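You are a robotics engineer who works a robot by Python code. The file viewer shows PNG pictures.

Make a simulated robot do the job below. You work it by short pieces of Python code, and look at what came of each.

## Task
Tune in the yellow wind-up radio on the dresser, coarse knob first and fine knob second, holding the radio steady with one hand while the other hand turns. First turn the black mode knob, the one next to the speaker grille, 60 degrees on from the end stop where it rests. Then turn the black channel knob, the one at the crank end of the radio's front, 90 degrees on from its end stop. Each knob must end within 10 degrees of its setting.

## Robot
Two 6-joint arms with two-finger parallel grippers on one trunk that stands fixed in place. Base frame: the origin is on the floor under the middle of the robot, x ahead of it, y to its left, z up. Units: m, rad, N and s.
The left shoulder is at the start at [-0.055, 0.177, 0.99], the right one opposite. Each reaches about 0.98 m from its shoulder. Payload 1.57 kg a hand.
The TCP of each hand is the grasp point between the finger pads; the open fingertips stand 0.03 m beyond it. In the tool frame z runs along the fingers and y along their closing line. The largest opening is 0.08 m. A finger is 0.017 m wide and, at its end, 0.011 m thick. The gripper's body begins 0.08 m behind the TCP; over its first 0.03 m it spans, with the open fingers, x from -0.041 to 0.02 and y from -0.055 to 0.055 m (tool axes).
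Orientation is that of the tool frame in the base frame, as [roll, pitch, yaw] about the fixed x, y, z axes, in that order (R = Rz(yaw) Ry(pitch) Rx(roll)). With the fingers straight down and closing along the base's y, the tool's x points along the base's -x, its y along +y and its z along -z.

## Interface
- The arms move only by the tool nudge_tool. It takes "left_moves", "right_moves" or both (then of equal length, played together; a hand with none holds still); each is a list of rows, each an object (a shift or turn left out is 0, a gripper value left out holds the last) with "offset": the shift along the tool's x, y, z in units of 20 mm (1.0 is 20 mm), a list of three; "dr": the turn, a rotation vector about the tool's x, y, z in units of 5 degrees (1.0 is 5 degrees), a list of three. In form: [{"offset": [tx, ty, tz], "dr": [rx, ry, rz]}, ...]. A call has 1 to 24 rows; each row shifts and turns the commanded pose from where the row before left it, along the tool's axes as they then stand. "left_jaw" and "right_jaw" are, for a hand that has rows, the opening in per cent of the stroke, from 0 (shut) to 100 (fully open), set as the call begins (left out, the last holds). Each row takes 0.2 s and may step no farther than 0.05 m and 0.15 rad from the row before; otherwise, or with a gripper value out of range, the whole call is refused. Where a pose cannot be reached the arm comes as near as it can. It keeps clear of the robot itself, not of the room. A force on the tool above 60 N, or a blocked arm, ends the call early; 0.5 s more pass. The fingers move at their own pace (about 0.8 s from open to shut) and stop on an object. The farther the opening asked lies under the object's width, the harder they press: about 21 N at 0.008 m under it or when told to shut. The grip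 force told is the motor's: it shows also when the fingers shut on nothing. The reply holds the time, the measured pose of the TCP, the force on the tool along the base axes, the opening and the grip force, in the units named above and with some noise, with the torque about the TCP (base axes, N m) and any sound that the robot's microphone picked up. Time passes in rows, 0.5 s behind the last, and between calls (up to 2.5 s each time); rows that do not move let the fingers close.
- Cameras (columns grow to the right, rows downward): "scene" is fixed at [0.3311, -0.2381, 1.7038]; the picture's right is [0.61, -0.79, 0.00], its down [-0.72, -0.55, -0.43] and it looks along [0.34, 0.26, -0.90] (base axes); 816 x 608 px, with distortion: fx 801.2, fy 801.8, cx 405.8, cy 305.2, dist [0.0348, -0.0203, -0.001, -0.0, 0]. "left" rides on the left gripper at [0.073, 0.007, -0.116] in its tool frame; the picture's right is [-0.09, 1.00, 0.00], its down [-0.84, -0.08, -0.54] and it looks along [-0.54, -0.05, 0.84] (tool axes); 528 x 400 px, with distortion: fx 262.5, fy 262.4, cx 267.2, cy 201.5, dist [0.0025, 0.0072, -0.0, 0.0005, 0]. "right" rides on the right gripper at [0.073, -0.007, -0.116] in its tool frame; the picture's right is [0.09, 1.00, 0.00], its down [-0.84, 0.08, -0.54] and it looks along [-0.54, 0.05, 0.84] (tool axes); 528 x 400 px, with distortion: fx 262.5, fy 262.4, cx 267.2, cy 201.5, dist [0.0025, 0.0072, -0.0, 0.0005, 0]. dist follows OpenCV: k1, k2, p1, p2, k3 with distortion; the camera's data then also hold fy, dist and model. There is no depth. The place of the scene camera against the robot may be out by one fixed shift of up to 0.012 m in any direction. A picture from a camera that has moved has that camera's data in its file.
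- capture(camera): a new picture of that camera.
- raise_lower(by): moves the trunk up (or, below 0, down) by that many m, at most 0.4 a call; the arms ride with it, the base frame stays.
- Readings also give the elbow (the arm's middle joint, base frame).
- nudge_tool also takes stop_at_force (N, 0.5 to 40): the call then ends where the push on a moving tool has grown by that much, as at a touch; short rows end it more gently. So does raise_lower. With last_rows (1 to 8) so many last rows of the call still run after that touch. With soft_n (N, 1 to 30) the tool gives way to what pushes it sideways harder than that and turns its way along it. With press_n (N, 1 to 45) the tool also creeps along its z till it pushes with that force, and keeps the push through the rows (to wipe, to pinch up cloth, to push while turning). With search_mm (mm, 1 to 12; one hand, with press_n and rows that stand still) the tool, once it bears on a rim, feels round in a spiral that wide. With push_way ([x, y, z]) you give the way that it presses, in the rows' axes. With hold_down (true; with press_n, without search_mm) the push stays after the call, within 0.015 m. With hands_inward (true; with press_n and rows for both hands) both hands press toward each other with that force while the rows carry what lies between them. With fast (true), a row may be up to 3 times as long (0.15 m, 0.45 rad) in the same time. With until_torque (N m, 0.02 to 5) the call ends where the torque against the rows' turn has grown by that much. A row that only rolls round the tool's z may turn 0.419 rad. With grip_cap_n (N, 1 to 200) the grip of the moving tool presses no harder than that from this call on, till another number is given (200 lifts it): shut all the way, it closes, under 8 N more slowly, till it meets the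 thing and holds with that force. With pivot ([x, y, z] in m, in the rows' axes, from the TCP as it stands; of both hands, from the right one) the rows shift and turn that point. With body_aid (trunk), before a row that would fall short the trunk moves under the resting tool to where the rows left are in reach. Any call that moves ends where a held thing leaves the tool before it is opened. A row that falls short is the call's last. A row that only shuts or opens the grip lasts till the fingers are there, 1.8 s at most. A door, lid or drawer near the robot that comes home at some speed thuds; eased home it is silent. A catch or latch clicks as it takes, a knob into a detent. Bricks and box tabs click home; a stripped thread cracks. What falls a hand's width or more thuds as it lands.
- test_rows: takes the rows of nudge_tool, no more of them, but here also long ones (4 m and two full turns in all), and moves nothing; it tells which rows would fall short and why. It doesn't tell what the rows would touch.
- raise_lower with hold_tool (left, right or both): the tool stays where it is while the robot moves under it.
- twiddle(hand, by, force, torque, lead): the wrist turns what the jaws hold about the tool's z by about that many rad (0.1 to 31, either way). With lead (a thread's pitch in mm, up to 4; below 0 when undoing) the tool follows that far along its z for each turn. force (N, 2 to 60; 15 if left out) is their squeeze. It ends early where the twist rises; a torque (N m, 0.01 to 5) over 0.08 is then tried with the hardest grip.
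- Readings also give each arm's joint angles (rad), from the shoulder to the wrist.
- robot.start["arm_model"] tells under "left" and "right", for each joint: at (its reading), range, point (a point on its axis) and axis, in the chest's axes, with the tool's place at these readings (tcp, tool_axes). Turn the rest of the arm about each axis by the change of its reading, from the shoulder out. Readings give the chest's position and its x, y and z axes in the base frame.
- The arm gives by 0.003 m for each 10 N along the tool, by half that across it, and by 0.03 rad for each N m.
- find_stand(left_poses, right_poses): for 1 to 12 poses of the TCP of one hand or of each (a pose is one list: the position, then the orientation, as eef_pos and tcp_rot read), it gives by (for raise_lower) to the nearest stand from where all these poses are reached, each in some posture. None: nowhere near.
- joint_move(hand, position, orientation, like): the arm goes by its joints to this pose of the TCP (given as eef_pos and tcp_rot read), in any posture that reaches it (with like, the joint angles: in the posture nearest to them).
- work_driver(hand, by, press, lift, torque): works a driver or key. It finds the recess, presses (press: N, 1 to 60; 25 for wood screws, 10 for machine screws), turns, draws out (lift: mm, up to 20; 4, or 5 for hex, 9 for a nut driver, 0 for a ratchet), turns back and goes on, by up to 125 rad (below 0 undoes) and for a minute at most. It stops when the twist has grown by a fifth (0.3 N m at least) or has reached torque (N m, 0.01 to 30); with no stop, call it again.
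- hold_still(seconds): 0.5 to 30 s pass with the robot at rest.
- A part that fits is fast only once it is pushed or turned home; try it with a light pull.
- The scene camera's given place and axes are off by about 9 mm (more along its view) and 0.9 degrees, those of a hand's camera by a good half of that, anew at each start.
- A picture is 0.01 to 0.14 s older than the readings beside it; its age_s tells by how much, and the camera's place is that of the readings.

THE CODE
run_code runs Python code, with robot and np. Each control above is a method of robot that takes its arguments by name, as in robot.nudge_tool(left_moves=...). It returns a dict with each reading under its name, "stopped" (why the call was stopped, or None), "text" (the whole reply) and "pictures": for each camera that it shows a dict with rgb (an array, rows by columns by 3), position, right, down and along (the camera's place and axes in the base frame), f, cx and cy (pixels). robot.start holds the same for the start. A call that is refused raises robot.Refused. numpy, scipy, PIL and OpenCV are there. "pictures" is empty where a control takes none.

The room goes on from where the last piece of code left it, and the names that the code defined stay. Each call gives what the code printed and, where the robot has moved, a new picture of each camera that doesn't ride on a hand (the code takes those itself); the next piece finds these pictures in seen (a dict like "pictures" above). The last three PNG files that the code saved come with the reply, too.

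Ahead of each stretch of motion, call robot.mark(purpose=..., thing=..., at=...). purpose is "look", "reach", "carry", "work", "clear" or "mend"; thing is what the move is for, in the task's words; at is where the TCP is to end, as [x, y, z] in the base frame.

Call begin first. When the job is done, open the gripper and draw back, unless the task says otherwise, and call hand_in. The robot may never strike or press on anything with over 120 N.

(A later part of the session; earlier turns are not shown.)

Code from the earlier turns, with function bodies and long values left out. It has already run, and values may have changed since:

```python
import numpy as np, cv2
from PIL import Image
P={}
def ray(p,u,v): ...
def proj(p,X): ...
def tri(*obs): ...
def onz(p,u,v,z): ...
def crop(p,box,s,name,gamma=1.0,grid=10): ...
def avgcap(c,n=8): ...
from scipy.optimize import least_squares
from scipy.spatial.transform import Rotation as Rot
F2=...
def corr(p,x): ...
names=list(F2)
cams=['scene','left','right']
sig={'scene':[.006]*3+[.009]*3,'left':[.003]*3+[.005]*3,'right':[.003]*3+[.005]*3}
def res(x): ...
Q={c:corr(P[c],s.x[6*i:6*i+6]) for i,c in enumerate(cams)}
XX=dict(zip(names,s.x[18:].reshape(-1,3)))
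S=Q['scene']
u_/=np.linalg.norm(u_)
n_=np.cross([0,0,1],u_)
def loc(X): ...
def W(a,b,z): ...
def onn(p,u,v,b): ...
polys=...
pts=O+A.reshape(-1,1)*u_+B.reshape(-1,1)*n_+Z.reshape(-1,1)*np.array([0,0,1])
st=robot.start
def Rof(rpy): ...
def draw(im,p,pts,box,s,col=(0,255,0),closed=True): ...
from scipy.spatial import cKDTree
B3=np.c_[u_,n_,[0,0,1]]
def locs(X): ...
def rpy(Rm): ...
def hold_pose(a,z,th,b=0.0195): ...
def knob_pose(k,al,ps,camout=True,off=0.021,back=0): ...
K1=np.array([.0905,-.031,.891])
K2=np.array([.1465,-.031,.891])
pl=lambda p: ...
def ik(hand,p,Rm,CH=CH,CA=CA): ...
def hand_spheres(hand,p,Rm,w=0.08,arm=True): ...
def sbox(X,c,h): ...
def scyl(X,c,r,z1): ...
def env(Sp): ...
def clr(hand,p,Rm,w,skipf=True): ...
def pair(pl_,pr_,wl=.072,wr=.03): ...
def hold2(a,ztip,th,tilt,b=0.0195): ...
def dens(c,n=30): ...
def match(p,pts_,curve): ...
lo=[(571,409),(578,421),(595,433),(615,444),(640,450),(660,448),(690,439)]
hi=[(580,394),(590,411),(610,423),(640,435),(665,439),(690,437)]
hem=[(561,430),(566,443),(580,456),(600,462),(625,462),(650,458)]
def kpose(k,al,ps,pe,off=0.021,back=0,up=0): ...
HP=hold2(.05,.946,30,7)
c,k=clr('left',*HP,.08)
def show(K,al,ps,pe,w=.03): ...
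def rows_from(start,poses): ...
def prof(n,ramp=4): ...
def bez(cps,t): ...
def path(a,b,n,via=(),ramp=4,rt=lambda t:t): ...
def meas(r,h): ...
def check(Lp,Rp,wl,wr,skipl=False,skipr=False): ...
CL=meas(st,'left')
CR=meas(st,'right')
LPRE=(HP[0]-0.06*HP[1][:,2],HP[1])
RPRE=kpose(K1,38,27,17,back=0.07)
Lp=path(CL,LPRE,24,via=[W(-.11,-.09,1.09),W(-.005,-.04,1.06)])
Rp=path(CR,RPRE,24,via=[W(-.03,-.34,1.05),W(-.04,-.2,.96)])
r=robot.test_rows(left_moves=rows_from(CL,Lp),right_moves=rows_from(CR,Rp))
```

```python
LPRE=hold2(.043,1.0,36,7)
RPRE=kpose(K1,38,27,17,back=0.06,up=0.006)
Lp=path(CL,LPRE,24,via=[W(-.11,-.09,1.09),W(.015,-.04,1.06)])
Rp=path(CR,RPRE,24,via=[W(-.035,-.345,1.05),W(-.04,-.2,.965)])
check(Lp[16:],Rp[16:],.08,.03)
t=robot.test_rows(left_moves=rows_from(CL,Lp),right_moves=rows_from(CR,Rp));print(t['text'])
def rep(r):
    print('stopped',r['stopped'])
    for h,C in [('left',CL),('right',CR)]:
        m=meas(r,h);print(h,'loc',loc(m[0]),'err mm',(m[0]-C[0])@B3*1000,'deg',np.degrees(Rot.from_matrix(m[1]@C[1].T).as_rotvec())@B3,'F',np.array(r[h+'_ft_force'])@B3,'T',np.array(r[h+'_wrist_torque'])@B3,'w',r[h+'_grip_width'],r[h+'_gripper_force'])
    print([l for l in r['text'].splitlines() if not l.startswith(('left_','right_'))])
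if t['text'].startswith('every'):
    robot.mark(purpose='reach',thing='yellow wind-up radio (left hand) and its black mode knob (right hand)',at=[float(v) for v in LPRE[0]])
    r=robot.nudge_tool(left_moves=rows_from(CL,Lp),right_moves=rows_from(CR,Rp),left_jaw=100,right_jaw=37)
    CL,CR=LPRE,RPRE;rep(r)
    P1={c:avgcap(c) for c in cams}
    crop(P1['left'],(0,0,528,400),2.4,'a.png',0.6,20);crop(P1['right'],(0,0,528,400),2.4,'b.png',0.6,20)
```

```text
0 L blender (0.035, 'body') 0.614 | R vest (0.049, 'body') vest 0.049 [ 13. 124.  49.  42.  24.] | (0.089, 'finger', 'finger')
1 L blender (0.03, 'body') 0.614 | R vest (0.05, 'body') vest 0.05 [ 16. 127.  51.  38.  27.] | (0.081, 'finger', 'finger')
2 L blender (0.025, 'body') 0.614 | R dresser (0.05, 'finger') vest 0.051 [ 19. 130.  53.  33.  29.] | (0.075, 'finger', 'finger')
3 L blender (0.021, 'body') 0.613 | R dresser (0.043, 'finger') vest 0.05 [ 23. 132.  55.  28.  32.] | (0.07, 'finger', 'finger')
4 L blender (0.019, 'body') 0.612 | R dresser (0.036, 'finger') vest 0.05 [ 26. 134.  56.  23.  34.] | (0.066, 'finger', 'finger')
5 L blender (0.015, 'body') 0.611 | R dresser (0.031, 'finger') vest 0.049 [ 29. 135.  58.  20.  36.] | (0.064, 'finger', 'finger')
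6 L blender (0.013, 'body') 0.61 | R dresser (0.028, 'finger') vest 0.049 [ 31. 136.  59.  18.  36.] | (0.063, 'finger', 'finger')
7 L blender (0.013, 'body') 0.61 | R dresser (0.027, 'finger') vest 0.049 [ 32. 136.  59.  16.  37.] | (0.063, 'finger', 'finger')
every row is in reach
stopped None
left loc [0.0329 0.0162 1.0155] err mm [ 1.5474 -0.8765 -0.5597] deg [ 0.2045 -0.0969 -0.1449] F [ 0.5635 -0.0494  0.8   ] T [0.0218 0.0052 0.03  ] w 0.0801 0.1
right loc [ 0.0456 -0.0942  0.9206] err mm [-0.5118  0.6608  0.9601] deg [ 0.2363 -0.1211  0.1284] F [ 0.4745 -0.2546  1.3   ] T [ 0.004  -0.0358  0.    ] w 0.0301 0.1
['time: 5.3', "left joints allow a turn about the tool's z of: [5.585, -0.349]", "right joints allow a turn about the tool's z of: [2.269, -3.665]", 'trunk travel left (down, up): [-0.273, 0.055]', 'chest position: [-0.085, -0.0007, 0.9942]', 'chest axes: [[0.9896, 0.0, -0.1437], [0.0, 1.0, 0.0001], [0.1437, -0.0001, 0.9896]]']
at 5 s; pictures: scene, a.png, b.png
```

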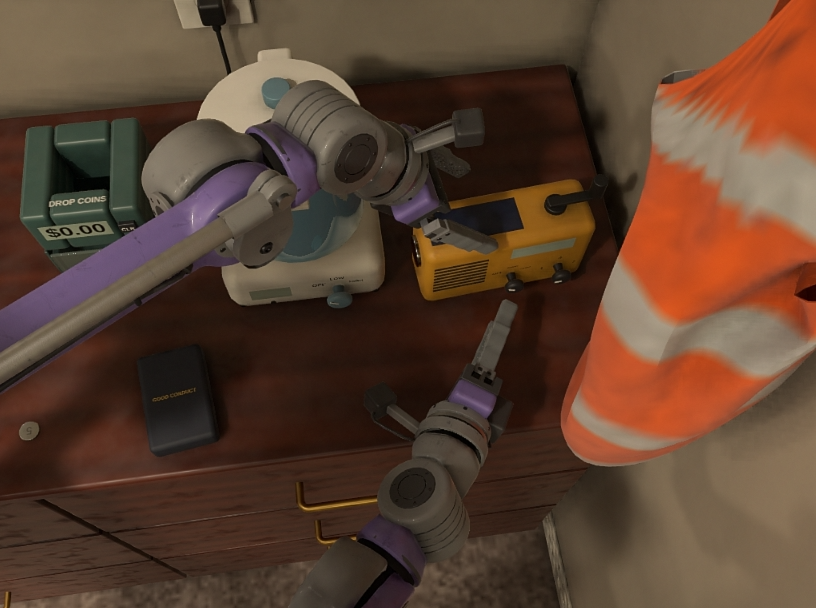

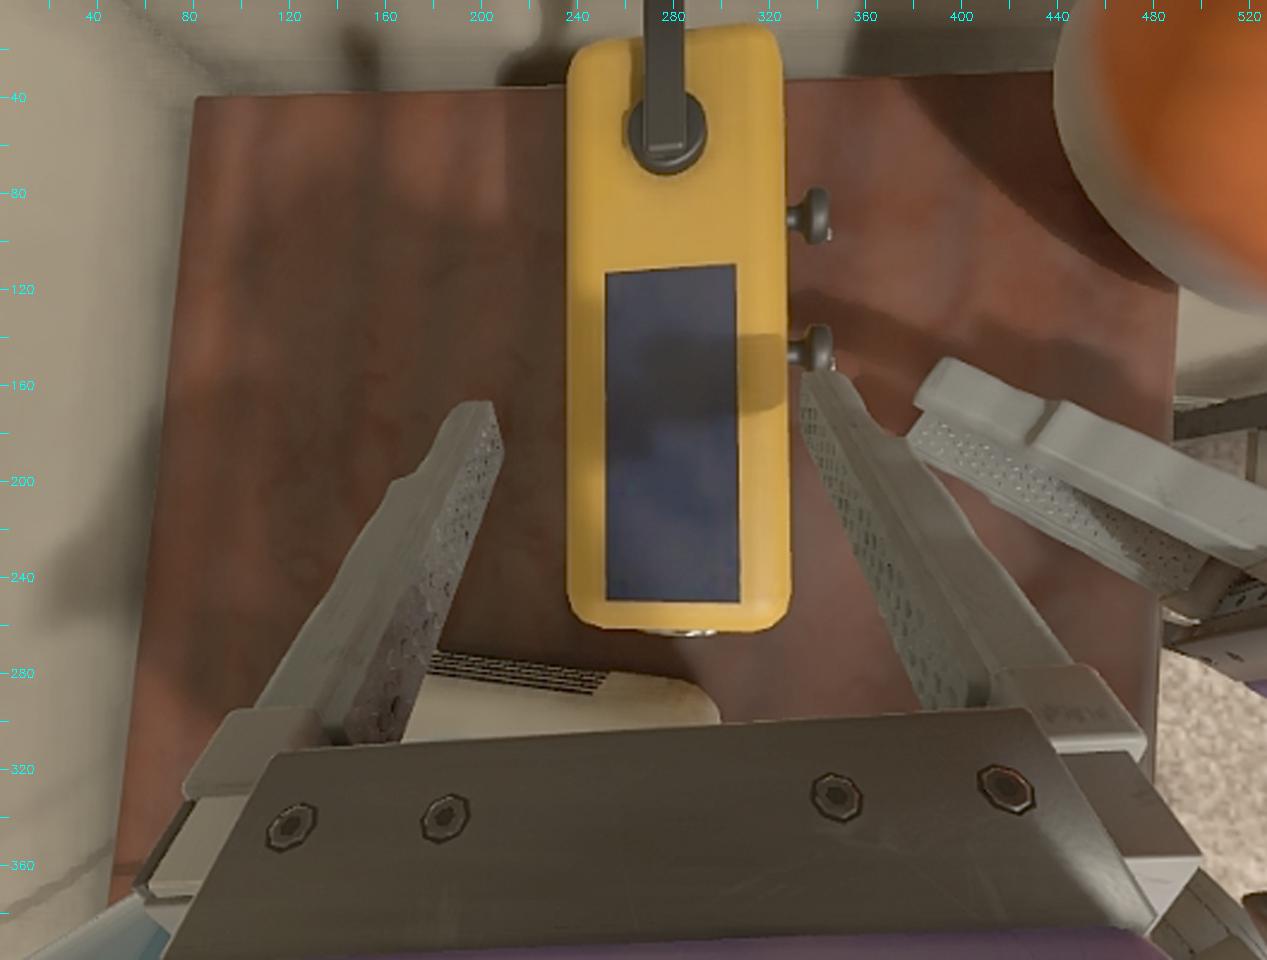

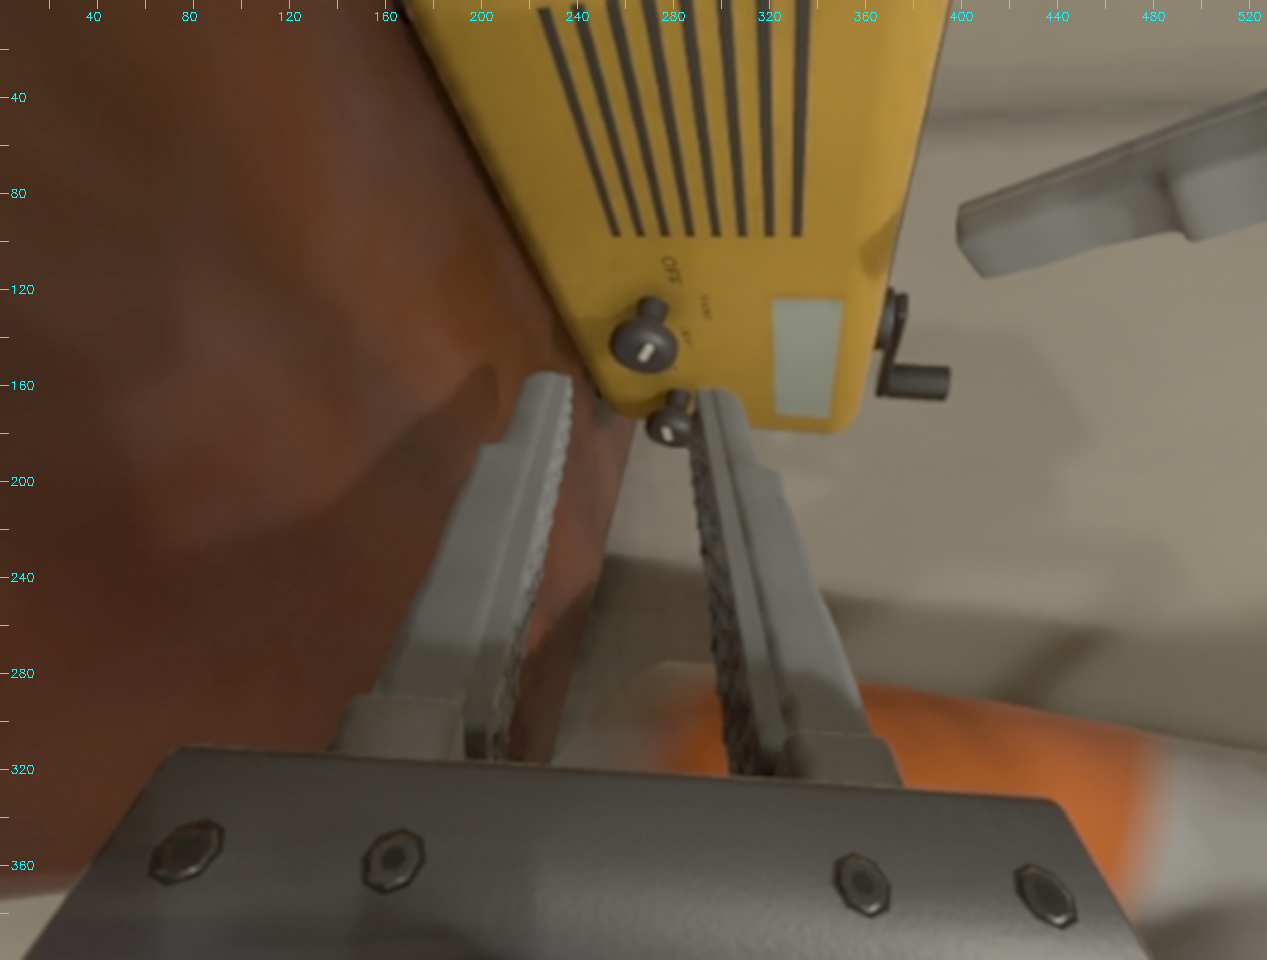

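```python
r1=r
crop(P1['right'],(205,80,365,200),8,'a.png',0.7,5)
crop(P1['left'],(185,65,405,275),6,'b.png',0.7,5)
crop(P1['scene'],(410,140,600,340),6,'c.png',0.7,5)
```

```text
at 5 s; pictures: a.png, b.png, c.png
```

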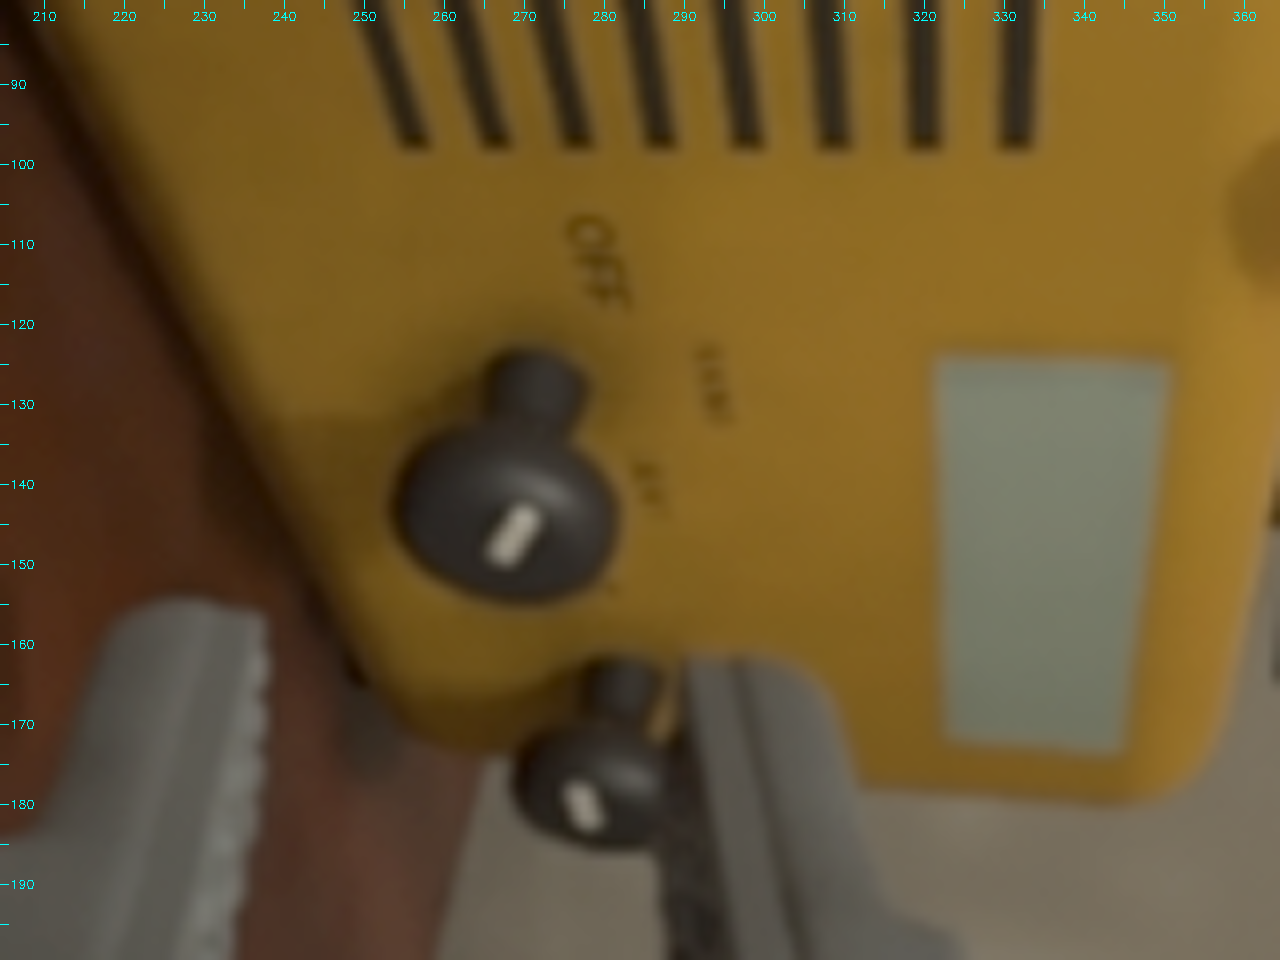

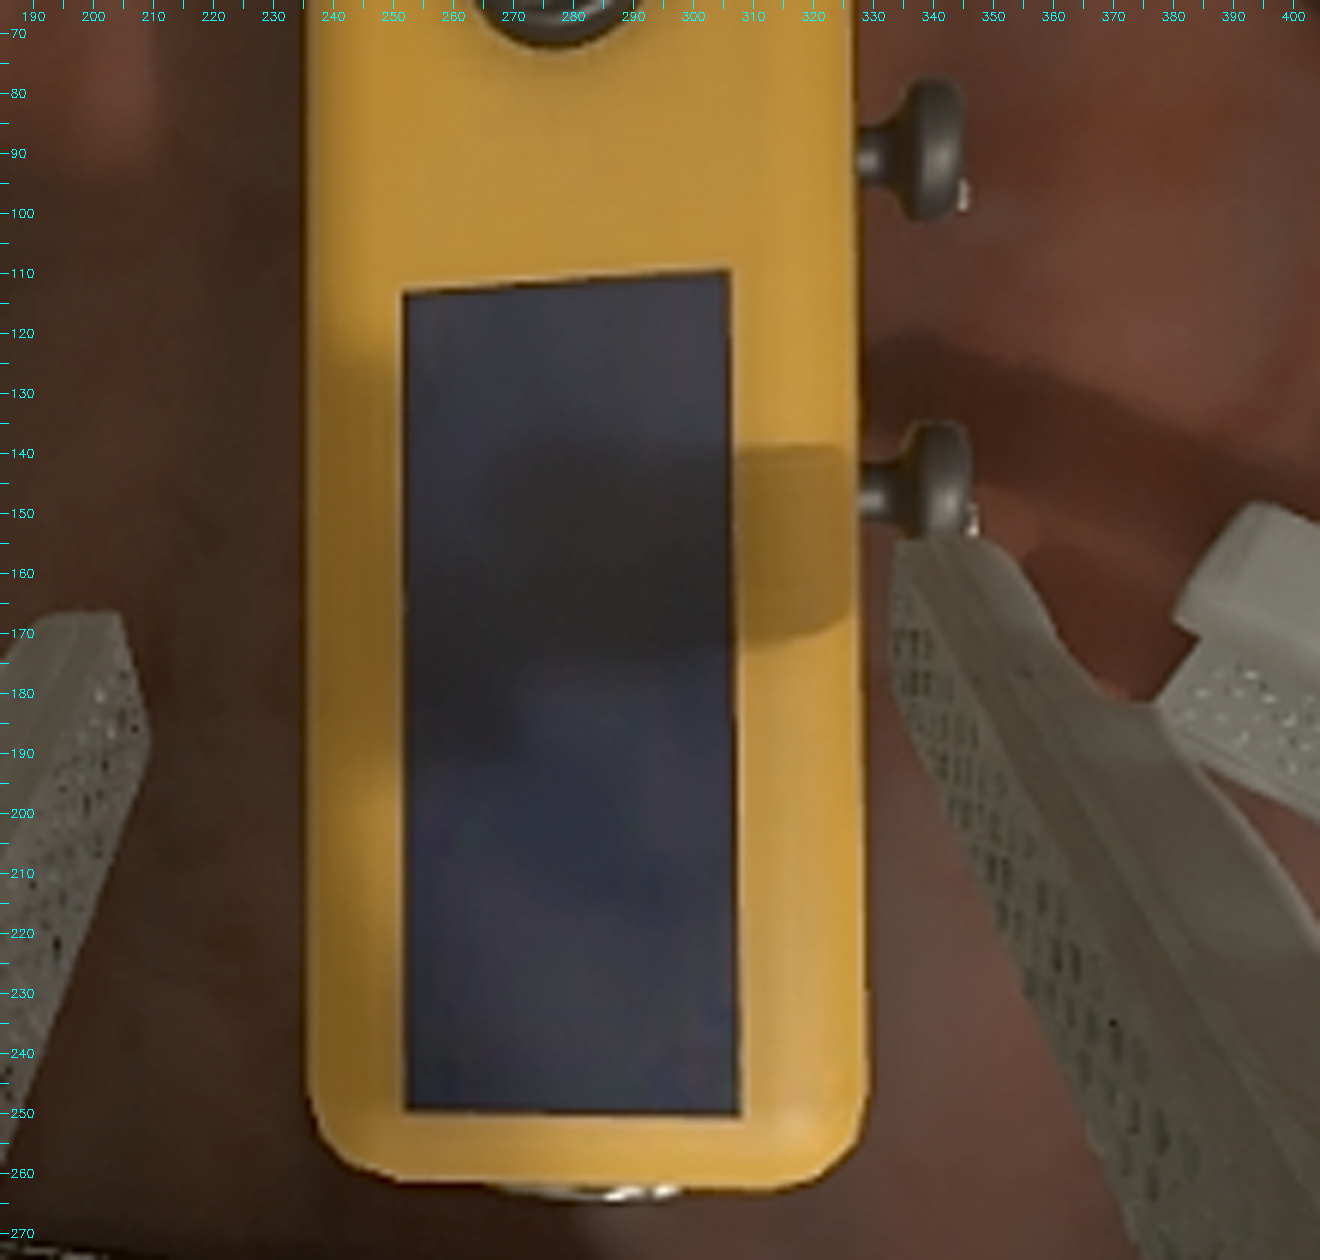

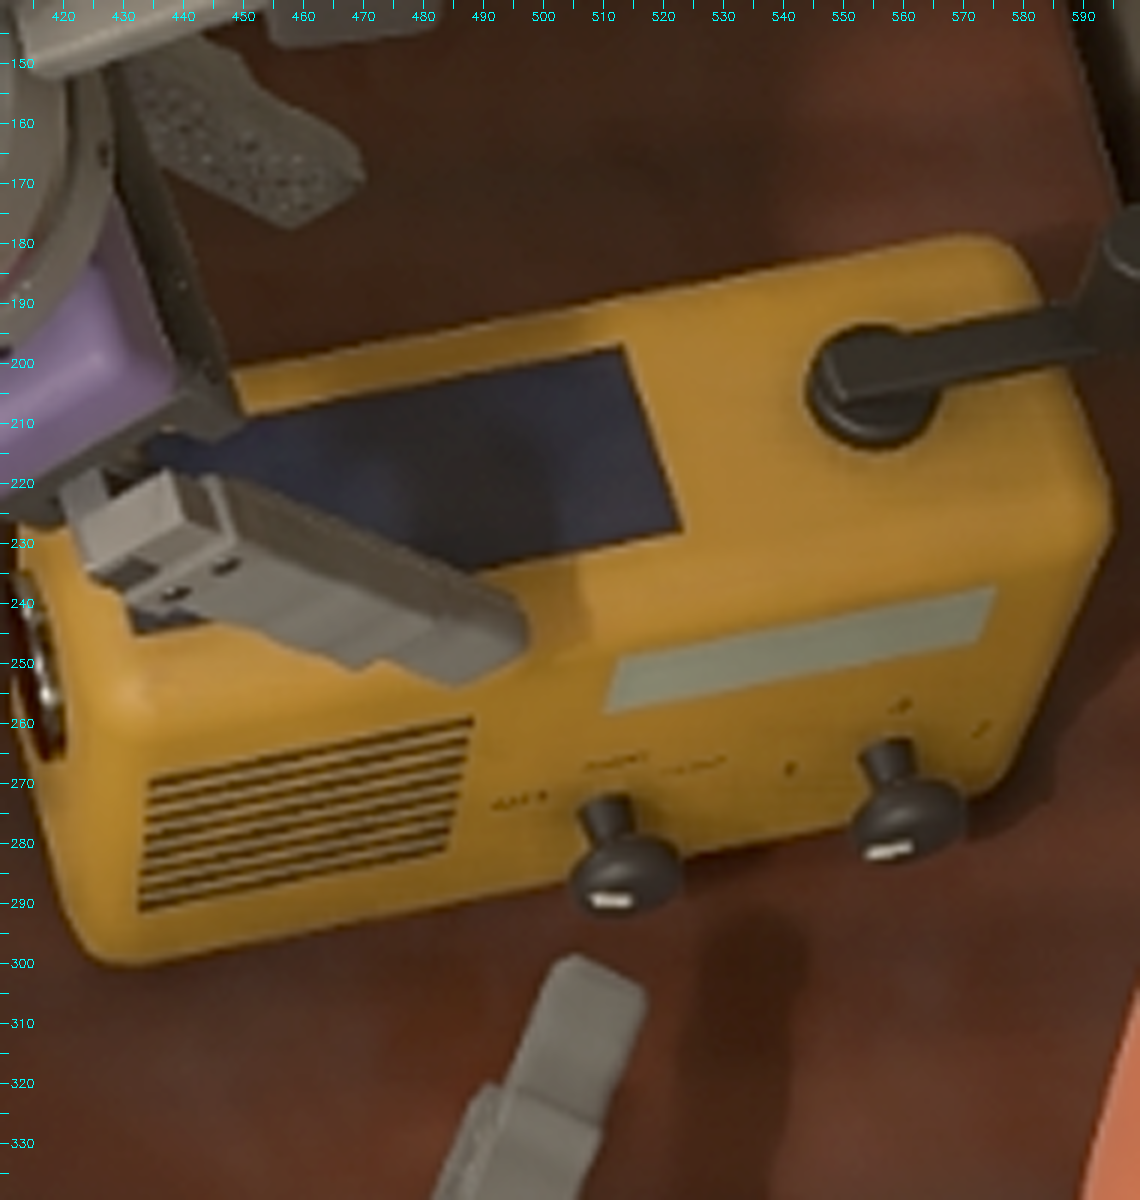

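```python
V={'S':(P['scene'],'scene',None),'L0':(P['left'],'left',None),'R0':(P['right'],'right',None),'L1':(P1['left'],'left',None),'R1':(P1['right'],'right',None)}
def camframe(p): return np.c_[p['right'],p['down'],p['along']]
def corr2(p,x):
    q=dict(p);C=camframe(p);q['position']=p['position']+C@x[:3]
    C2=C@Rot.from_rotvec(x[3:]).as_matrix();q['right'],q['down'],q['along']=C2.T;return q
# nominal mounts in tool frame
def mount(h):
    s=1 if h=='left' else -1
    p=dict(P[h]);yaw=s*0.0935;t=np.arcsin(0.5415)
    Rz=Rot.from_euler('z',yaw).as_matrix()
    p['right']=Rz@[0,1,0];p['down']=Rz@[-np.cos(t),0,-np.sin(t)];p['along']=Rz@[-np.sin(t),0,np.cos(t)];p['position']=np.array([.0733,s*.007,-.1163]);return p
for h in ['left','right']:
    for rr,pp in [(st,P),(r1,P1)]:
        m=meas(rr,h);print(h,m[1].T@(pp[h]['position']-m[0]),m[1].T@pp[h]['along'],mount(h)['along'])
OBS={'pFL':{'S':(432.1,245.4),'L0':(210.2,283.5),'R0':(487.8,289.6),'L1':(308.0,250.7)},
'pBL':{'S':(423.6,214.2),'L0':(234.3,294.2),'R0':(498.3,303.2),'L1':(252.0,249.7)},
'pBR':{'S':(513.3,196.8),'L1':(251.7,113.2)},'pFR':{'S':(523.5,228.0),'L1':(306.3,109.3)},
'gBL':{'S':(432.5,290.8),'L0':(210,241.5),'R0':(448.8,243.8),'R1':(226.2,2.9)},
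'gTL':{'S':(434.5,270),'R0':(470,268.6)},
'gBR':{'S':(484,280.8),'R1':(256.4,98.3)},'gTR':{'S':(488.5,259.5),'R1':(331.4,98.5)},
'dTL':{'S':(512.5,248.8),'R1':(351.1,124.3)},'dTR':{'S':(575.7,236.8),'R1':(345.1,173.9)},
'dBR':{'S':(572.8,246.3),'R1':(322.6,172.3)},'dBL':{'S':(510.2,258.5),'R1':(321.0,123.9)},
'k1':{'S':(513.8,285.7),'R1':(267.6,143.5),'L1':(340.7,146.5)},
'k2':{'S':(561.0,276.3),'R1':(279.0,177.9),'L1':(340.0,89.5)},
's1':{'S':(510.4,274.3),'R1':(271.6,126.8)}}
def model(m):
    a0,b0,yaw,zt,pl_,pw,bf,g0,g1,gz0,gz1,d0,d1,dz0,dz1,k1,k2,kb,kz=m
    D={'pFL':(0,0,zt),'pBL':(0,pw,zt),'pBR':(pl_,pw,zt),'pFR':(pl_,0,zt),'gBL':(g0,bf,gz0),'gTL':(g0,bf,gz1),'gBR':(g1,bf,gz0),'gTR':(g1,bf,gz1),
       'dTL':(d0,bf,dz1),'dTR':(d1,bf,dz1),'dBR':(d1,bf,dz0),'dBL':(d0,bf,dz0),'k1':(k1,kb,kz),'k2':(k2,kb,kz),'s1':(k1,bf,kz)}
    Rz=Rot.from_euler('z',yaw).as_matrix()
    return {k:W(*(Rz@v+[a0,b0,0])) for k,v in D.items()}
m0=np.array([0,0,0,.966,.1,.039,-.016,0,.06,.889,.939,.085,.155,.932,.952,.0905,.1465,-.031,.891])
free=[k for k in names if k[0] in 'ht' or k=='disp'];vm={'scene':'S','left':'L0','right':'R0'}
TIPS=[('left',1,-.04,(204.0,166.3)),('left',-1,-.04,(209.5,188.5)),('left',1,.04,(333.5,154.5)),('left',-1,.04,(332.5,178.5)),
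('right',1,-.04,(194,153)),('right',-1,-.04,(194.8,176)),('right',1,.04,(331,165)),('right',-1,.04,(325,188)),('right',1,-.015,(237.5,156)),('right',1,.015,(289.5,161.5))]
def res2(x):
    cx={c:x[6*i:6*i+6] for i,c in enumerate(cams)}
    VV={k:corr2(v[0],cx[v[1]]) for k,v in V.items()}
    M=model(x[18:37]);tz,hw=x[37:39];X=x[39:].reshape(-1,3);r=[]
    for k in OBS:
        for v,uv in OBS[k].items(): r+=list((proj(VV[v],M[k])[0]-uv)/.5)
    for h,sx,y,uv in TIPS: r+=list((proj(corr2(mount(h),cx[h]),[sx*hw,y,tz])[0]-uv)/1.0)
    for k,Xk in zip(free,X):
        for c,u,v in F2[k]: r+=list((proj(VV[vm[c]],Xk)[0]-[u,v])/1.0)
    for c in cams:r+=list(cx[c]/sig[c])
    r+=[(tz-.03)/.001,(hw-.0085)/.001]
    return np.array(r)
s2=least_squares(res2,np.r_[np.zeros(18),m0,.03,.0085,np.array([XX[k] for k in free]).ravel()],loss='soft_l1',x_scale=.01)
print(s2.x[:18].reshape(3,6));print(s2.x[18:39]);print(np.round(s2.fun[:96],1))
cov=np.linalg.inv(s2.jac.T@s2.jac);print(np.sqrt(np.diag(cov))[18:39])
M=model(s2.x[18:37]);CX={c:s2.x[6*i:6*i+6] for i,c in enumerate(cams)}
for k in M:print(k,loc(M[k]))
VV={k:corr2(v[0],CX[v[1]]) for k,v in V.items()}
zt=s2.x[21]
print('sil',[loc(onz(VV['L1'],*uv,zt-.01)) for uv in [(235.2,110),(235.2,235),(327.4,110),(329.2,235),(280,262),(280,12)]])
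print('knob dia',loc(onz(VV['L1'],340,77.6,M['k2'][2]))-loc(onz(VV['L1'],339,101.4,M['k2'][2])))
print('bottom',[loc(onn(VV['R1'],*uv,loc(M['gBL'])[1]+.008)) for uv in [(210,80),(232,125),(250,162)]])
t=tri((VV['S'],565,64.5),(VV['L1'],81.5,40));print('dresser corner',loc(t[0]),t[1])
```

```text
left [ 0.074   0.0077 -0.1166] [-0.5393 -0.0542  0.8404] [-0.5391 -0.0506  0.8407]
left [ 0.0718  0.0061 -0.1173] [-0.5396 -0.0514  0.8403] [-0.5391 -0.0506  0.8407]
right [ 0.073  -0.0073 -0.1165] [-0.5389  0.0498  0.8409] [-0.5391  0.0506  0.8407]
right [ 0.0734 -0.0076 -0.1146] [-0.5389  0.0486  0.8409] [-0.5391  0.0506  0.8407]
[[ 0.0024  0.0047  0.0024 -0.0004  0.0048 -0.0025]
 [-0.0007  0.0008 -0.0043 -0.0037 -0.0031  0.0002]
 [ 0.0016  0.0012  0.0027 -0.0016  0.009  -0.0064]]
[-0.0034 -0.003   0.0001  0.9722  0.0986  0.0391 -0.0161 -0.0002  0.0591
  0.8982  0.9469  0.0838  0.1541  0.94    0.9605  0.0887  0.1435 -0.0312
  0.9024  0.0293  0.008 ]
[-0.1 -0.1 -0.4  0.2 -0.4 -0.2 -0.1 -0.1  0.  -0.7  0.7 -0.1  0.5 -0.2
  0.  -0.1 -0.1  0.6  0.3 -0.4 -0.4 -0.1  0.1  0.   0.6 -0.4 -0.5  0.9
  0.2  0.9 -1.3 -0.1 -0.1  0.5 -0.1 -0.3  0.5 -0.5  0.4  0.1  0.1  0.5
  0.4 -0.8 -0.1  0.8  0.4  0.5  1.4  0.1 -0.4 -0.6 -0.3  0.2 -0.1 -0.5
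 -0.2  0.   0.3  0.  -0.1 -0.3 -0.2  0.2  0.4 -0.2  0.  -0.1  0.9 -0.
 -0.1  0.1 -0.5 -1.  -0.8  0.3  0.1  0.1  0.1  0.  -0.4  0.6 -0.4 -0.1
  1.4 -0.6  1.8  0.9 -0.8  0.2 -0.7  0.3  0.9  0.5 -0.6 -0.2]
[0.0004 0.0004 0.0034 0.0008 0.0005 0.0003 0.0004 0.0004 0.0005 0.0006
 0.0006 0.0005 0.0008 0.0005 0.0006 0.0005 0.0008 0.0004 0.0006 0.0008
 0.0002]
pFL [-0.0034 -0.003   0.9722]
pBL [-0.0035  0.0361  0.9722]
pBR [0.0951 0.0362 0.9722]
pFR [ 0.0951 -0.003   0.9722]
gBL [-0.0037 -0.0191  0.8982]
gTL [-0.0037 -0.0191  0.9469]
gBR [ 0.0557 -0.0191  0.8982]
gTR [ 0.0557 -0.0191  0.9469]
dTL [ 0.0804 -0.0191  0.9605]
dTR [ 0.1507 -0.0191  0.9605]
dBR [ 0.1507 -0.0191  0.94  ]
dBL [ 0.0804 -0.0191  0.94  ]
k1 [ 0.0852 -0.0342  0.9024]
k2 [ 0.14   -0.0342  0.9024]
s1 [ 0.0852 -0.0191  0.9024]
sil [array([0.1024, 0.0516, 0.9622]), array([0.006 , 0.0514, 0.9622]), array([ 0.0976, -0.0181,  0.9622]), array([ 0.0066, -0.0181,  0.9622]), array([-0.0134,  0.0174,  0.9622]), array([0.1761, 0.0163, 0.9622])]
knob dia [ 0.023  -0.0013  0.    ]
bottom [array([ 0.0471, -0.0111,  0.8653]), array([ 0.0943, -0.0111,  0.8649]), array([ 0.1543, -0.0111,  0.8642])]
dresser corner [0.2531 0.2913 0.8601] [np.float64(0.00018415089499766314), np.float64(0.0001841508949977251)]
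at 5 s; pictures: none, as the robot has not moved
```

```python
K1=loc(M['k1']);K2=loc(M['k2']);zd=0.863
S=VV['S']
t=tri((S,266,212),(VV['L0'],292,282.5));print(loc(t[0]),t[1]);zl=t[0][2]
lid=np.array([loc(onz(S,*uv,zl+0.008)) for uv in [(197,135),(363,122),(280,58),(285,195)]]);print(lid,lid.mean(0))
BC=lid.mean(0)
ok=np.ones(len(pts),bool)
polys2={'S':polys['scene'],'L0':polys['left'],'R0':polys['right'],
 'R1':[(215,330),(250,295),(272,276),(300,274),(380,286),(528,313),(1500,480),(1500,1900),(100,1900)],
 'L1':[(450,-900),(445,0),(438,35),(445,70),(465,100),(490,119),(528,130),(1900,400),(1900,-900)]}
for c in polys2:
    p=VV[c];X=pts-p['position'];zz=X@p['along']
    uv=np.stack([p['f']*(X@p['right'])/zz+p['cx'],p['f']*(X@p['down'])/zz+p['cy']],1)
    m=np.zeros((3000,3000),np.uint8);cv2.fillPoly(m,[np.array(polys2[c])+1000],1)
    ij=np.clip(np.nan_to_num(uv)+1000,0,2999).astype(int)
    ok&=(m[ij[:,1],ij[:,0]]>0)|(zz<0.03)|((np.abs(uv-250).max(1)>1100)&(c!='S'))
VEST=pts[ok];VT=cKDTree(VEST)
vl=locs(VEST)
for z in [.9,.95,1.0,1.05,1.1]:
    print(z,[(b,round(float(vl[(abs(vl[:,2]-z)<.006)&(abs(vl[:,1]-b)<.003),0].min(initial=1)),3)) for b in [-.26,-.23,-.2,-.17,-.14,-.11,-.08]])
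def env(Sp):
    X=locs(Sp[:,:3]);r=Sp[:,3];o={}
    q=np.c_[(-0.184-0.087*X[:,0])-X[:,1],X[:,2]-zd];o['dresser']=np.linalg.norm(np.maximum(q,0),axis=1)+np.minimum(q.max(1),0)-r
    o['radio']=sbox(X,np.array([.081,.0166,.9]),np.array([.095,.0355,.072])-.01)-.01-r
    o['crank']=sbox(X,np.array([.165,.017,.985]),np.array([.04,.012,.025]))-r
    c=BC[:2];zb=BC[2]+.004
    o['blender']=np.min([scyl(X,c,.081,zb),scyl(X,c,.015,zb+.035),sbox(X,np.r_[c,.9],np.array([.087,.087,.055])),sbox(X,np.r_[c+[-.008,-.083],zb-.02],np.array([.021,.012,.018])),sbox(X,np.array([-.108,-.003,.897]),np.array([.015,.018,.015]))],0)-r
    o['vest']=VT.query(Sp[:,:3])[0]-r
    o['wall']=(0.24+0.087*X[:,1])-X[:,0]-r
    o['case']=sbox(X,np.array([-.3,-.075,.87]),np.array([.04,.06,.015]))-r
    return o
def tcp_from_cam(h,p):
    m=mount(h);Rm=camframe(p)@camframe(m).T;Rm=Rot.from_matrix(Rm).as_matrix();return p['position']-Rm@m['position'],Rm
for h,C in [('left',CL),('right',CR)]:
    m=tcp_from_cam(h,P1[h]);print(h,(m[0]-C[0])@B3*1000,np.degrees(Rot.from_matrix(m[1]@C[1].T).as_rotvec())@B3)
HP=hold2(.047,.957,30,7,b=.016)
Lp=path(CL,HP,8,via=[(CL[0]+HP[0])/2+.004*u_],ramp=3)
check(Lp,[CR],.08,.03)
print(robot.test_rows(left_moves=rows_from(CL,Lp))['text'])
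```

```text
[-0.1602  0.0089  1.0717] [np.float64(3.9647418925687036e-05), np.float64(3.964741892566373e-05)]
[[-0.2111  0.1015  1.0797]
 [-0.0548  0.0839  1.0797]
 [-0.1204  0.1781  1.0797]
 [-0.1402  0.018   1.0797]] [-0.1316  0.0953  1.0797]
0.9 [(-0.26, 1.0), (-0.23, 0.11), (-0.2, 0.095), (-0.17, 0.11), (-0.14, 0.135), (-0.11, 1.0), (-0.08, 1.0)]
0.95 [(-0.26, 0.125), (-0.23, 0.08), (-0.2, 0.085), (-0.17, 0.105), (-0.14, 0.13), (-0.11, 0.195), (-0.08, 1.0)]
1.0 [(-0.26, 0.08), (-0.23, 0.07), (-0.2, 0.08), (-0.17, 0.105), (-0.14, 0.13), (-0.11, 0.19), (-0.08, 1.0)]
1.05 [(-0.26, 0.06), (-0.23, 0.065), (-0.2, 0.075), (-0.17, 0.1), (-0.14, 0.125), (-0.11, 0.195), (-0.08, 1.0)]
1.1 [(-0.26, 0.06), (-0.23, 0.07), (-0.2, 0.085), (-0.17, 0.095), (-0.14, 0.115), (-0.11, 0.195), (-0.08, 1.0)]
left [-0.4287 -0.0088 -0.5406] [ 0.241  -0.0768  0.0057]
right [ 0.0434  1.988  -0.3315] [ 0.2102 -0.0146  0.139 ]
0 L blender (0.011, 'body') 0.611 | R dresser (0.024, 'finger') vest 0.047 [ 32. 136.  59.  16.  37.] | (0.061, 'finger', 'finger')
1 L radio (0.011, 'finger') 0.612 | R dresser (0.024, 'finger') vest 0.047 [ 32. 136.  59.  16.  37.] | (0.057, 'finger', 'finger')
2 L radio (0.006, 'finger') 0.614 | R dresser (0.024, 'finger') vest 0.047 [ 32. 136.  59.  16.  37.] | (0.051, 'finger', 'finger')
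3 L radio (0.003, 'finger') 0.616 | R dresser (0.024, 'finger') vest 0.047 [ 32. 136.  59.  16.  37.] | (0.046, 'finger', 'finger')
4 L radio (0.003, 'finger') 0.618 | R dresser (0.024, 'finger') vest 0.047 [ 32. 136.  59.  16.  37.] | (0.041, 'finger', 'finger')
5 L radio (0.003, 'finger') 0.619 | R dresser (0.024, 'finger') vest 0.047 [ 32. 136.  59.  16.  37.] | (0.037, 'finger', 'finger')
6 L radio (0.003, 'finger') 0.619 | R dresser (0.024, 'finger') vest 0.047 [ 32. 136.  59.  16.  37.] | (0.035, 'finger', 'finger')
7 L radio (0.003, 'finger') 0.62 | R dresser (0.024, 'finger') vest 0.047 [ 32. 136.  59.  16.  37.] | (0.034, 'finger', 'finger')
every row is in reach
at 5 s; pictures: scene
```

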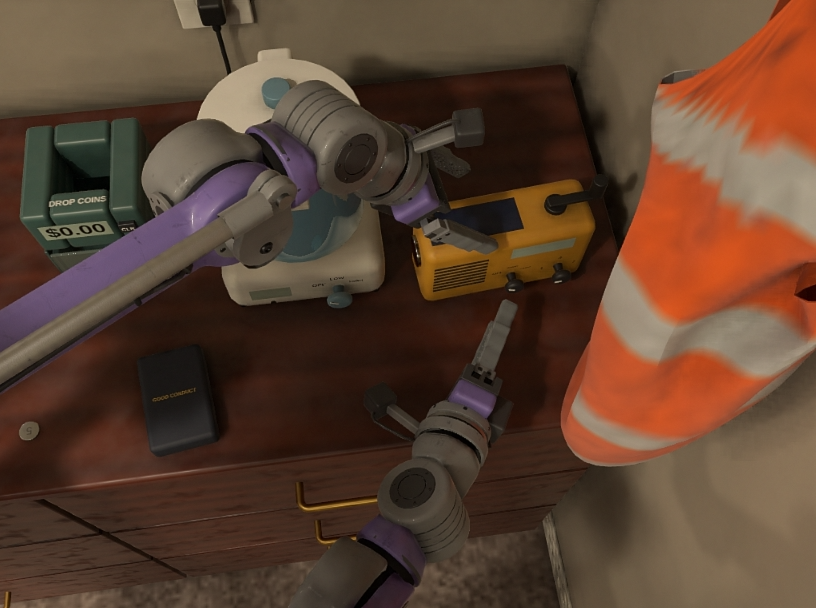

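```python
for i in range(4):
    c=robot.capture(camera='right');print(c['pictures']['right']['position'],c.get('right_eef_pos'))
print(c['text']);print(robot.test_rows(left_moves=rows_from(CL,Lp)).keys())
for h in ['left','right']:
    print(h,(tcp_from_cam(h,P[h])[0]-meas(st,h)[0])@B3*1000)
```

```text
[ 0.5303 -0.0738  0.9563] None
[ 0.5303 -0.0738  0.9563] None
[ 0.5303 -0.0738  0.9563] None
[ 0.5303 -0.0738  0.9563] None
taken
dict_keys(['stopped', 'text', 'every row is in reach', 'pictures'])
left [-0.6241 -0.2686  0.313 ]
right [ 0.4643 -0.1384  0.1788]
at 5 s; pictures: scene
```

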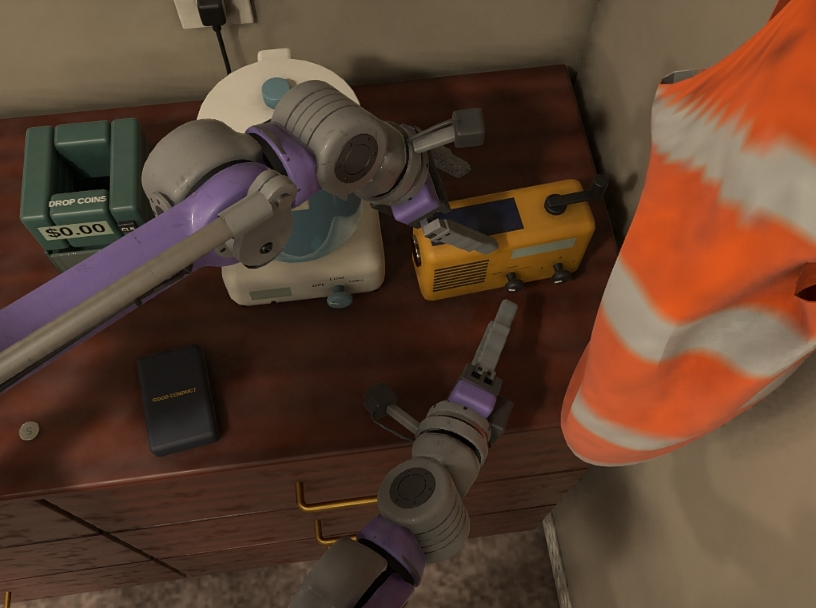

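```python
def now(h): return tcp_from_cam(h,robot.capture(camera=h)['pictures'][h])
CL=now('left')
Lp=path(CL,HP,8,via=[(CL[0]+HP[0])/2+.004*u_],ramp=3)
robot.mark(purpose='reach',thing='yellow wind-up radio',at=[float(v) for v in HP[0]])
r=robot.nudge_tool(left_moves=rows_from(CL,Lp),stop_at_force=6)
CL=HP;rep(r)
m=now('left');print((m[0]-CL[0])@B3*1000)
P2={c:avgcap(c,4) for c in cams}
def over(c,p,box,s,name,g=.65):
    im=crop(p,box,s,name,g,10);q=corr2(p,CX[c])
    for ks in [['pFL','pBL','pBR','pFR'],['dTL','dTR','dBR','dBL'],['gBL','gTL','gTR','gBR']]:
        X=np.array([M[k] for k in ks])
        if ((X-q['position'])@q['along']).min()>.02 and np.abs(proj(q,X)).max()<2000: draw(im,q,X,box,s)
    th=np.linspace(0,2*np.pi,30)
    for k in ['k1','k2']: draw(im,q,M[k]+.011*(np.outer(np.cos(th),u_)+np.outer(np.sin(th),[0,0,1])),box,s)
    Image.fromarray(im).save(name)
over('left',P2['left'],(0,0,528,400),2.4,'a.png');over('right',P2['right'],(0,0,528,400),2.4,'b.png')
```

```text
stopped None
left loc [0.0379 0.0123 0.9755] err mm [ 0.7849 -1.2916  1.3086] deg [-0.4757  0.0909 -0.1096] F [-0.0346 -1.2037 -0.1   ] T [ 0.0064 -0.0077  0.03  ] w 0.0801 0.1
right loc [ 0.0456 -0.0944  0.9208] err mm [-0.4599  0.4433  1.1601] deg [ 0.0768 -0.1434  0.1464] F [ 0.4226 -0.0371  0.5   ] T [ 0.0257 -0.0306 -0.01  ] w 0.0301 0.1
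['time: 7.6', "left joints allow a turn about the tool's z of: [5.585, -0.349]", 'trunk travel left (down, up): [-0.273, 0.055]', 'chest position: [-0.085, -0.0006, 0.9942]', 'chest axes: [[0.9896, 0.0, -0.1436], [0.0, 1.0, 0.0001], [0.1436, 0.0, 0.9896]]']
[-0.0032 -2.6529  1.4318]
at 8 s; pictures: scene, a.png, b.png
```

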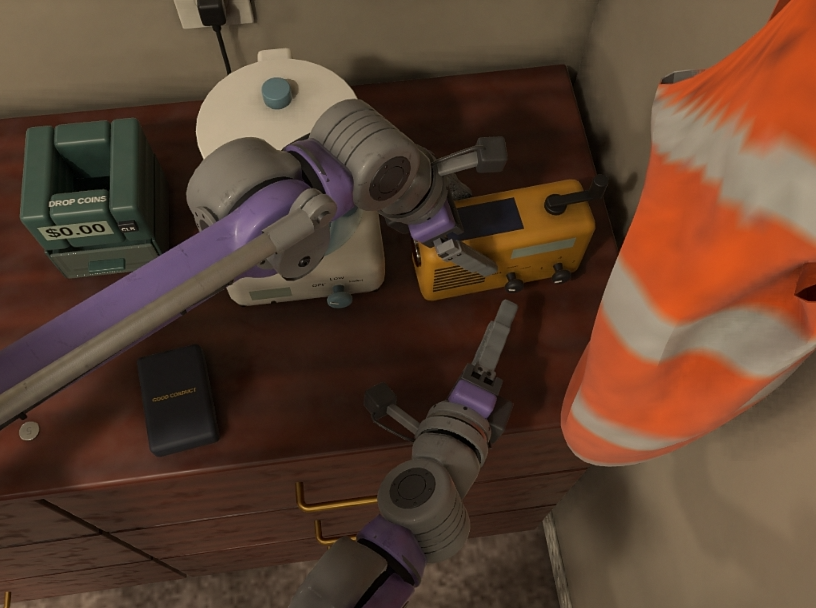

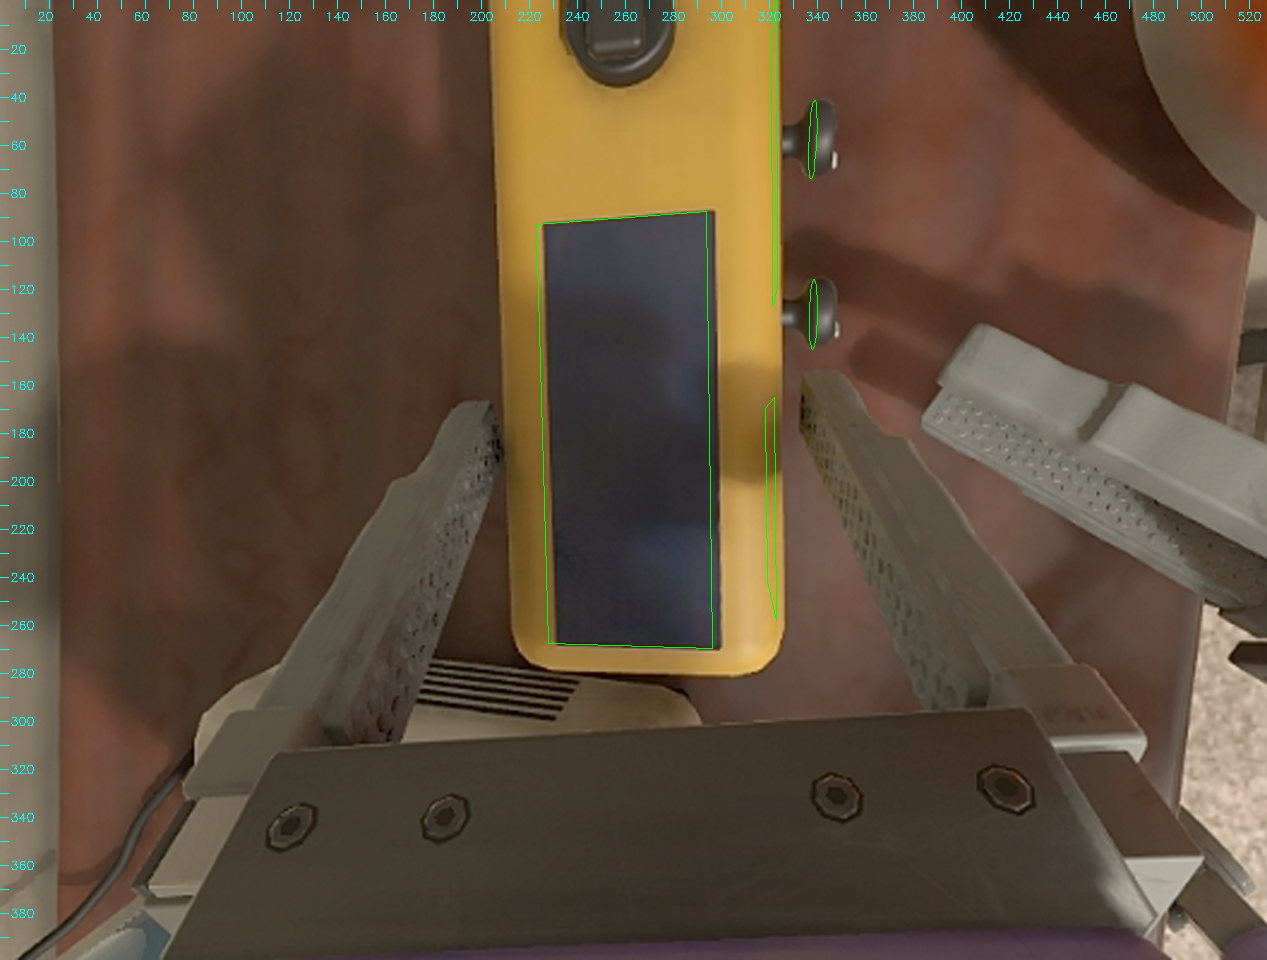

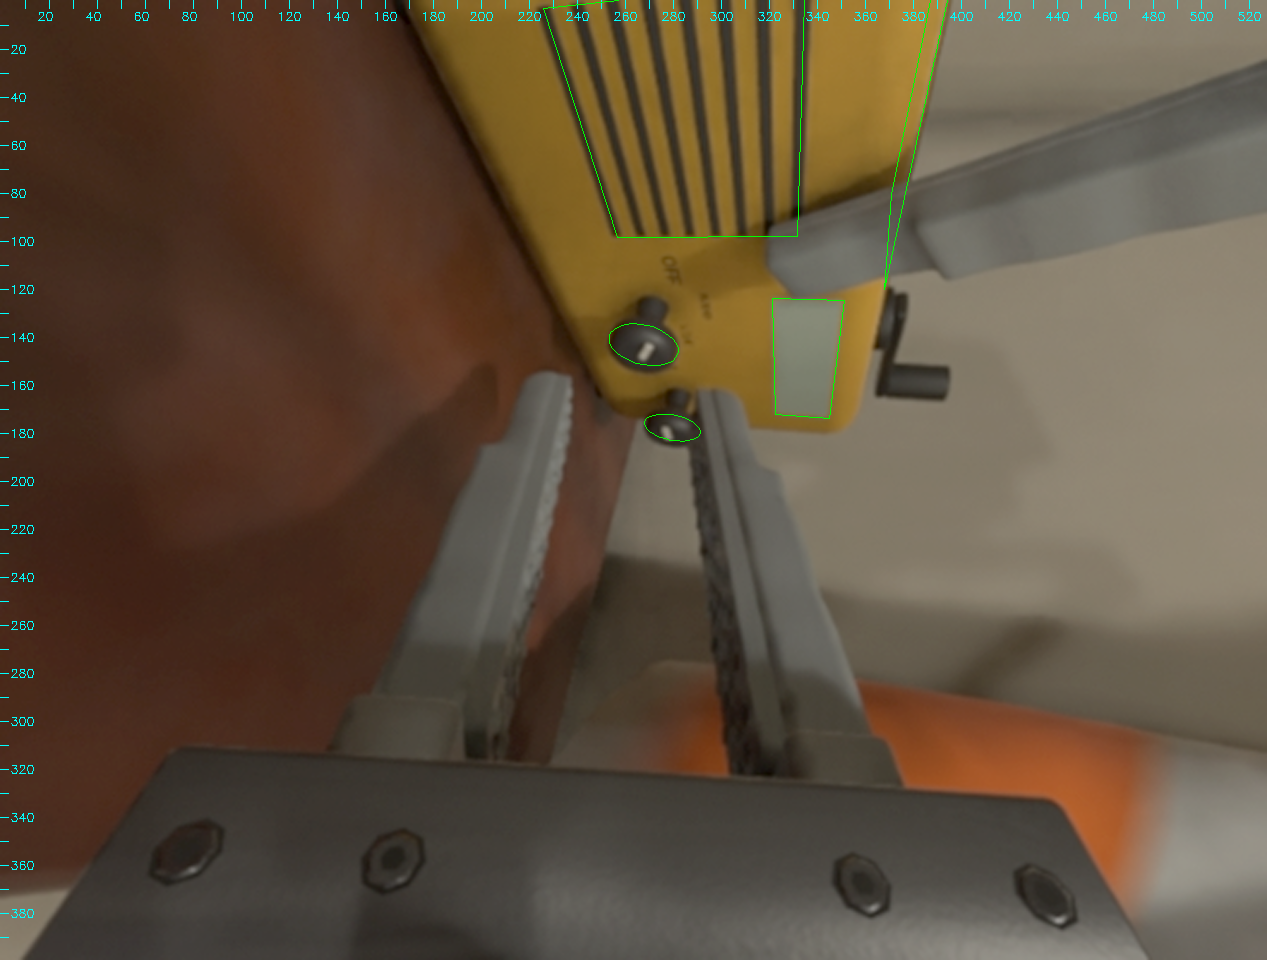

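```python
robot.mark(purpose='reach',thing='yellow wind-up radio',at=[float(v) for v in HP[0]])
g=(CL[0]+.001*n_-np.array([0,0,.001]),CL[1])
r=robot.nudge_tool(left_moves=rows_from(CL,[g,g,g]),left_jaw=0,grip_cap_n=16)
rep(r)
P3={c:avgcap(c,4) for c in cams}
for h,C in [('left',CL),('right',CR)]:print(h,(now(h)[0]-C[0])@B3*1000)
over('left',P3['left'],(0,0,528,400),2.4,'a.png');over('right',P3['right'],(190,60,410,220),6,'b.png')
```

```text
stopped None
left loc [0.0378 0.0145 0.9744] err mm [0.7652 0.9105 0.2086] deg [-0.5257  0.1479 -0.0806] F [1.1098 1.3223 2.8   ] T [-0.0564  0.0049  0.    ] w 0.0734 14.6
right loc [ 0.0455 -0.0944  0.9208] err mm [-0.6008  0.4556  1.1601] deg [ 0.0768 -0.1434  0.1464] F [-1.2037  0.0346 -0.1   ] T [-0.0025 -0.0282 -0.02  ] w 0.0301 0.0
['time: 8.3', "left joints allow a turn about the tool's z of: [5.585, -0.349]", 'trunk travel left (down, up): [-0.273, 0.055]', 'chest position: [-0.0851, -0.0006, 0.9942]', 'chest axes: [[0.9896, 0.0, -0.1435], [0.0, 1.0, 0.0], [0.1435, 0.0, 0.9896]]']
left [0.4515 0.8469 0.1135]
right [-0.1165  1.7077 -0.2267]
at 8 s; pictures: scene, a.png, b.png
```

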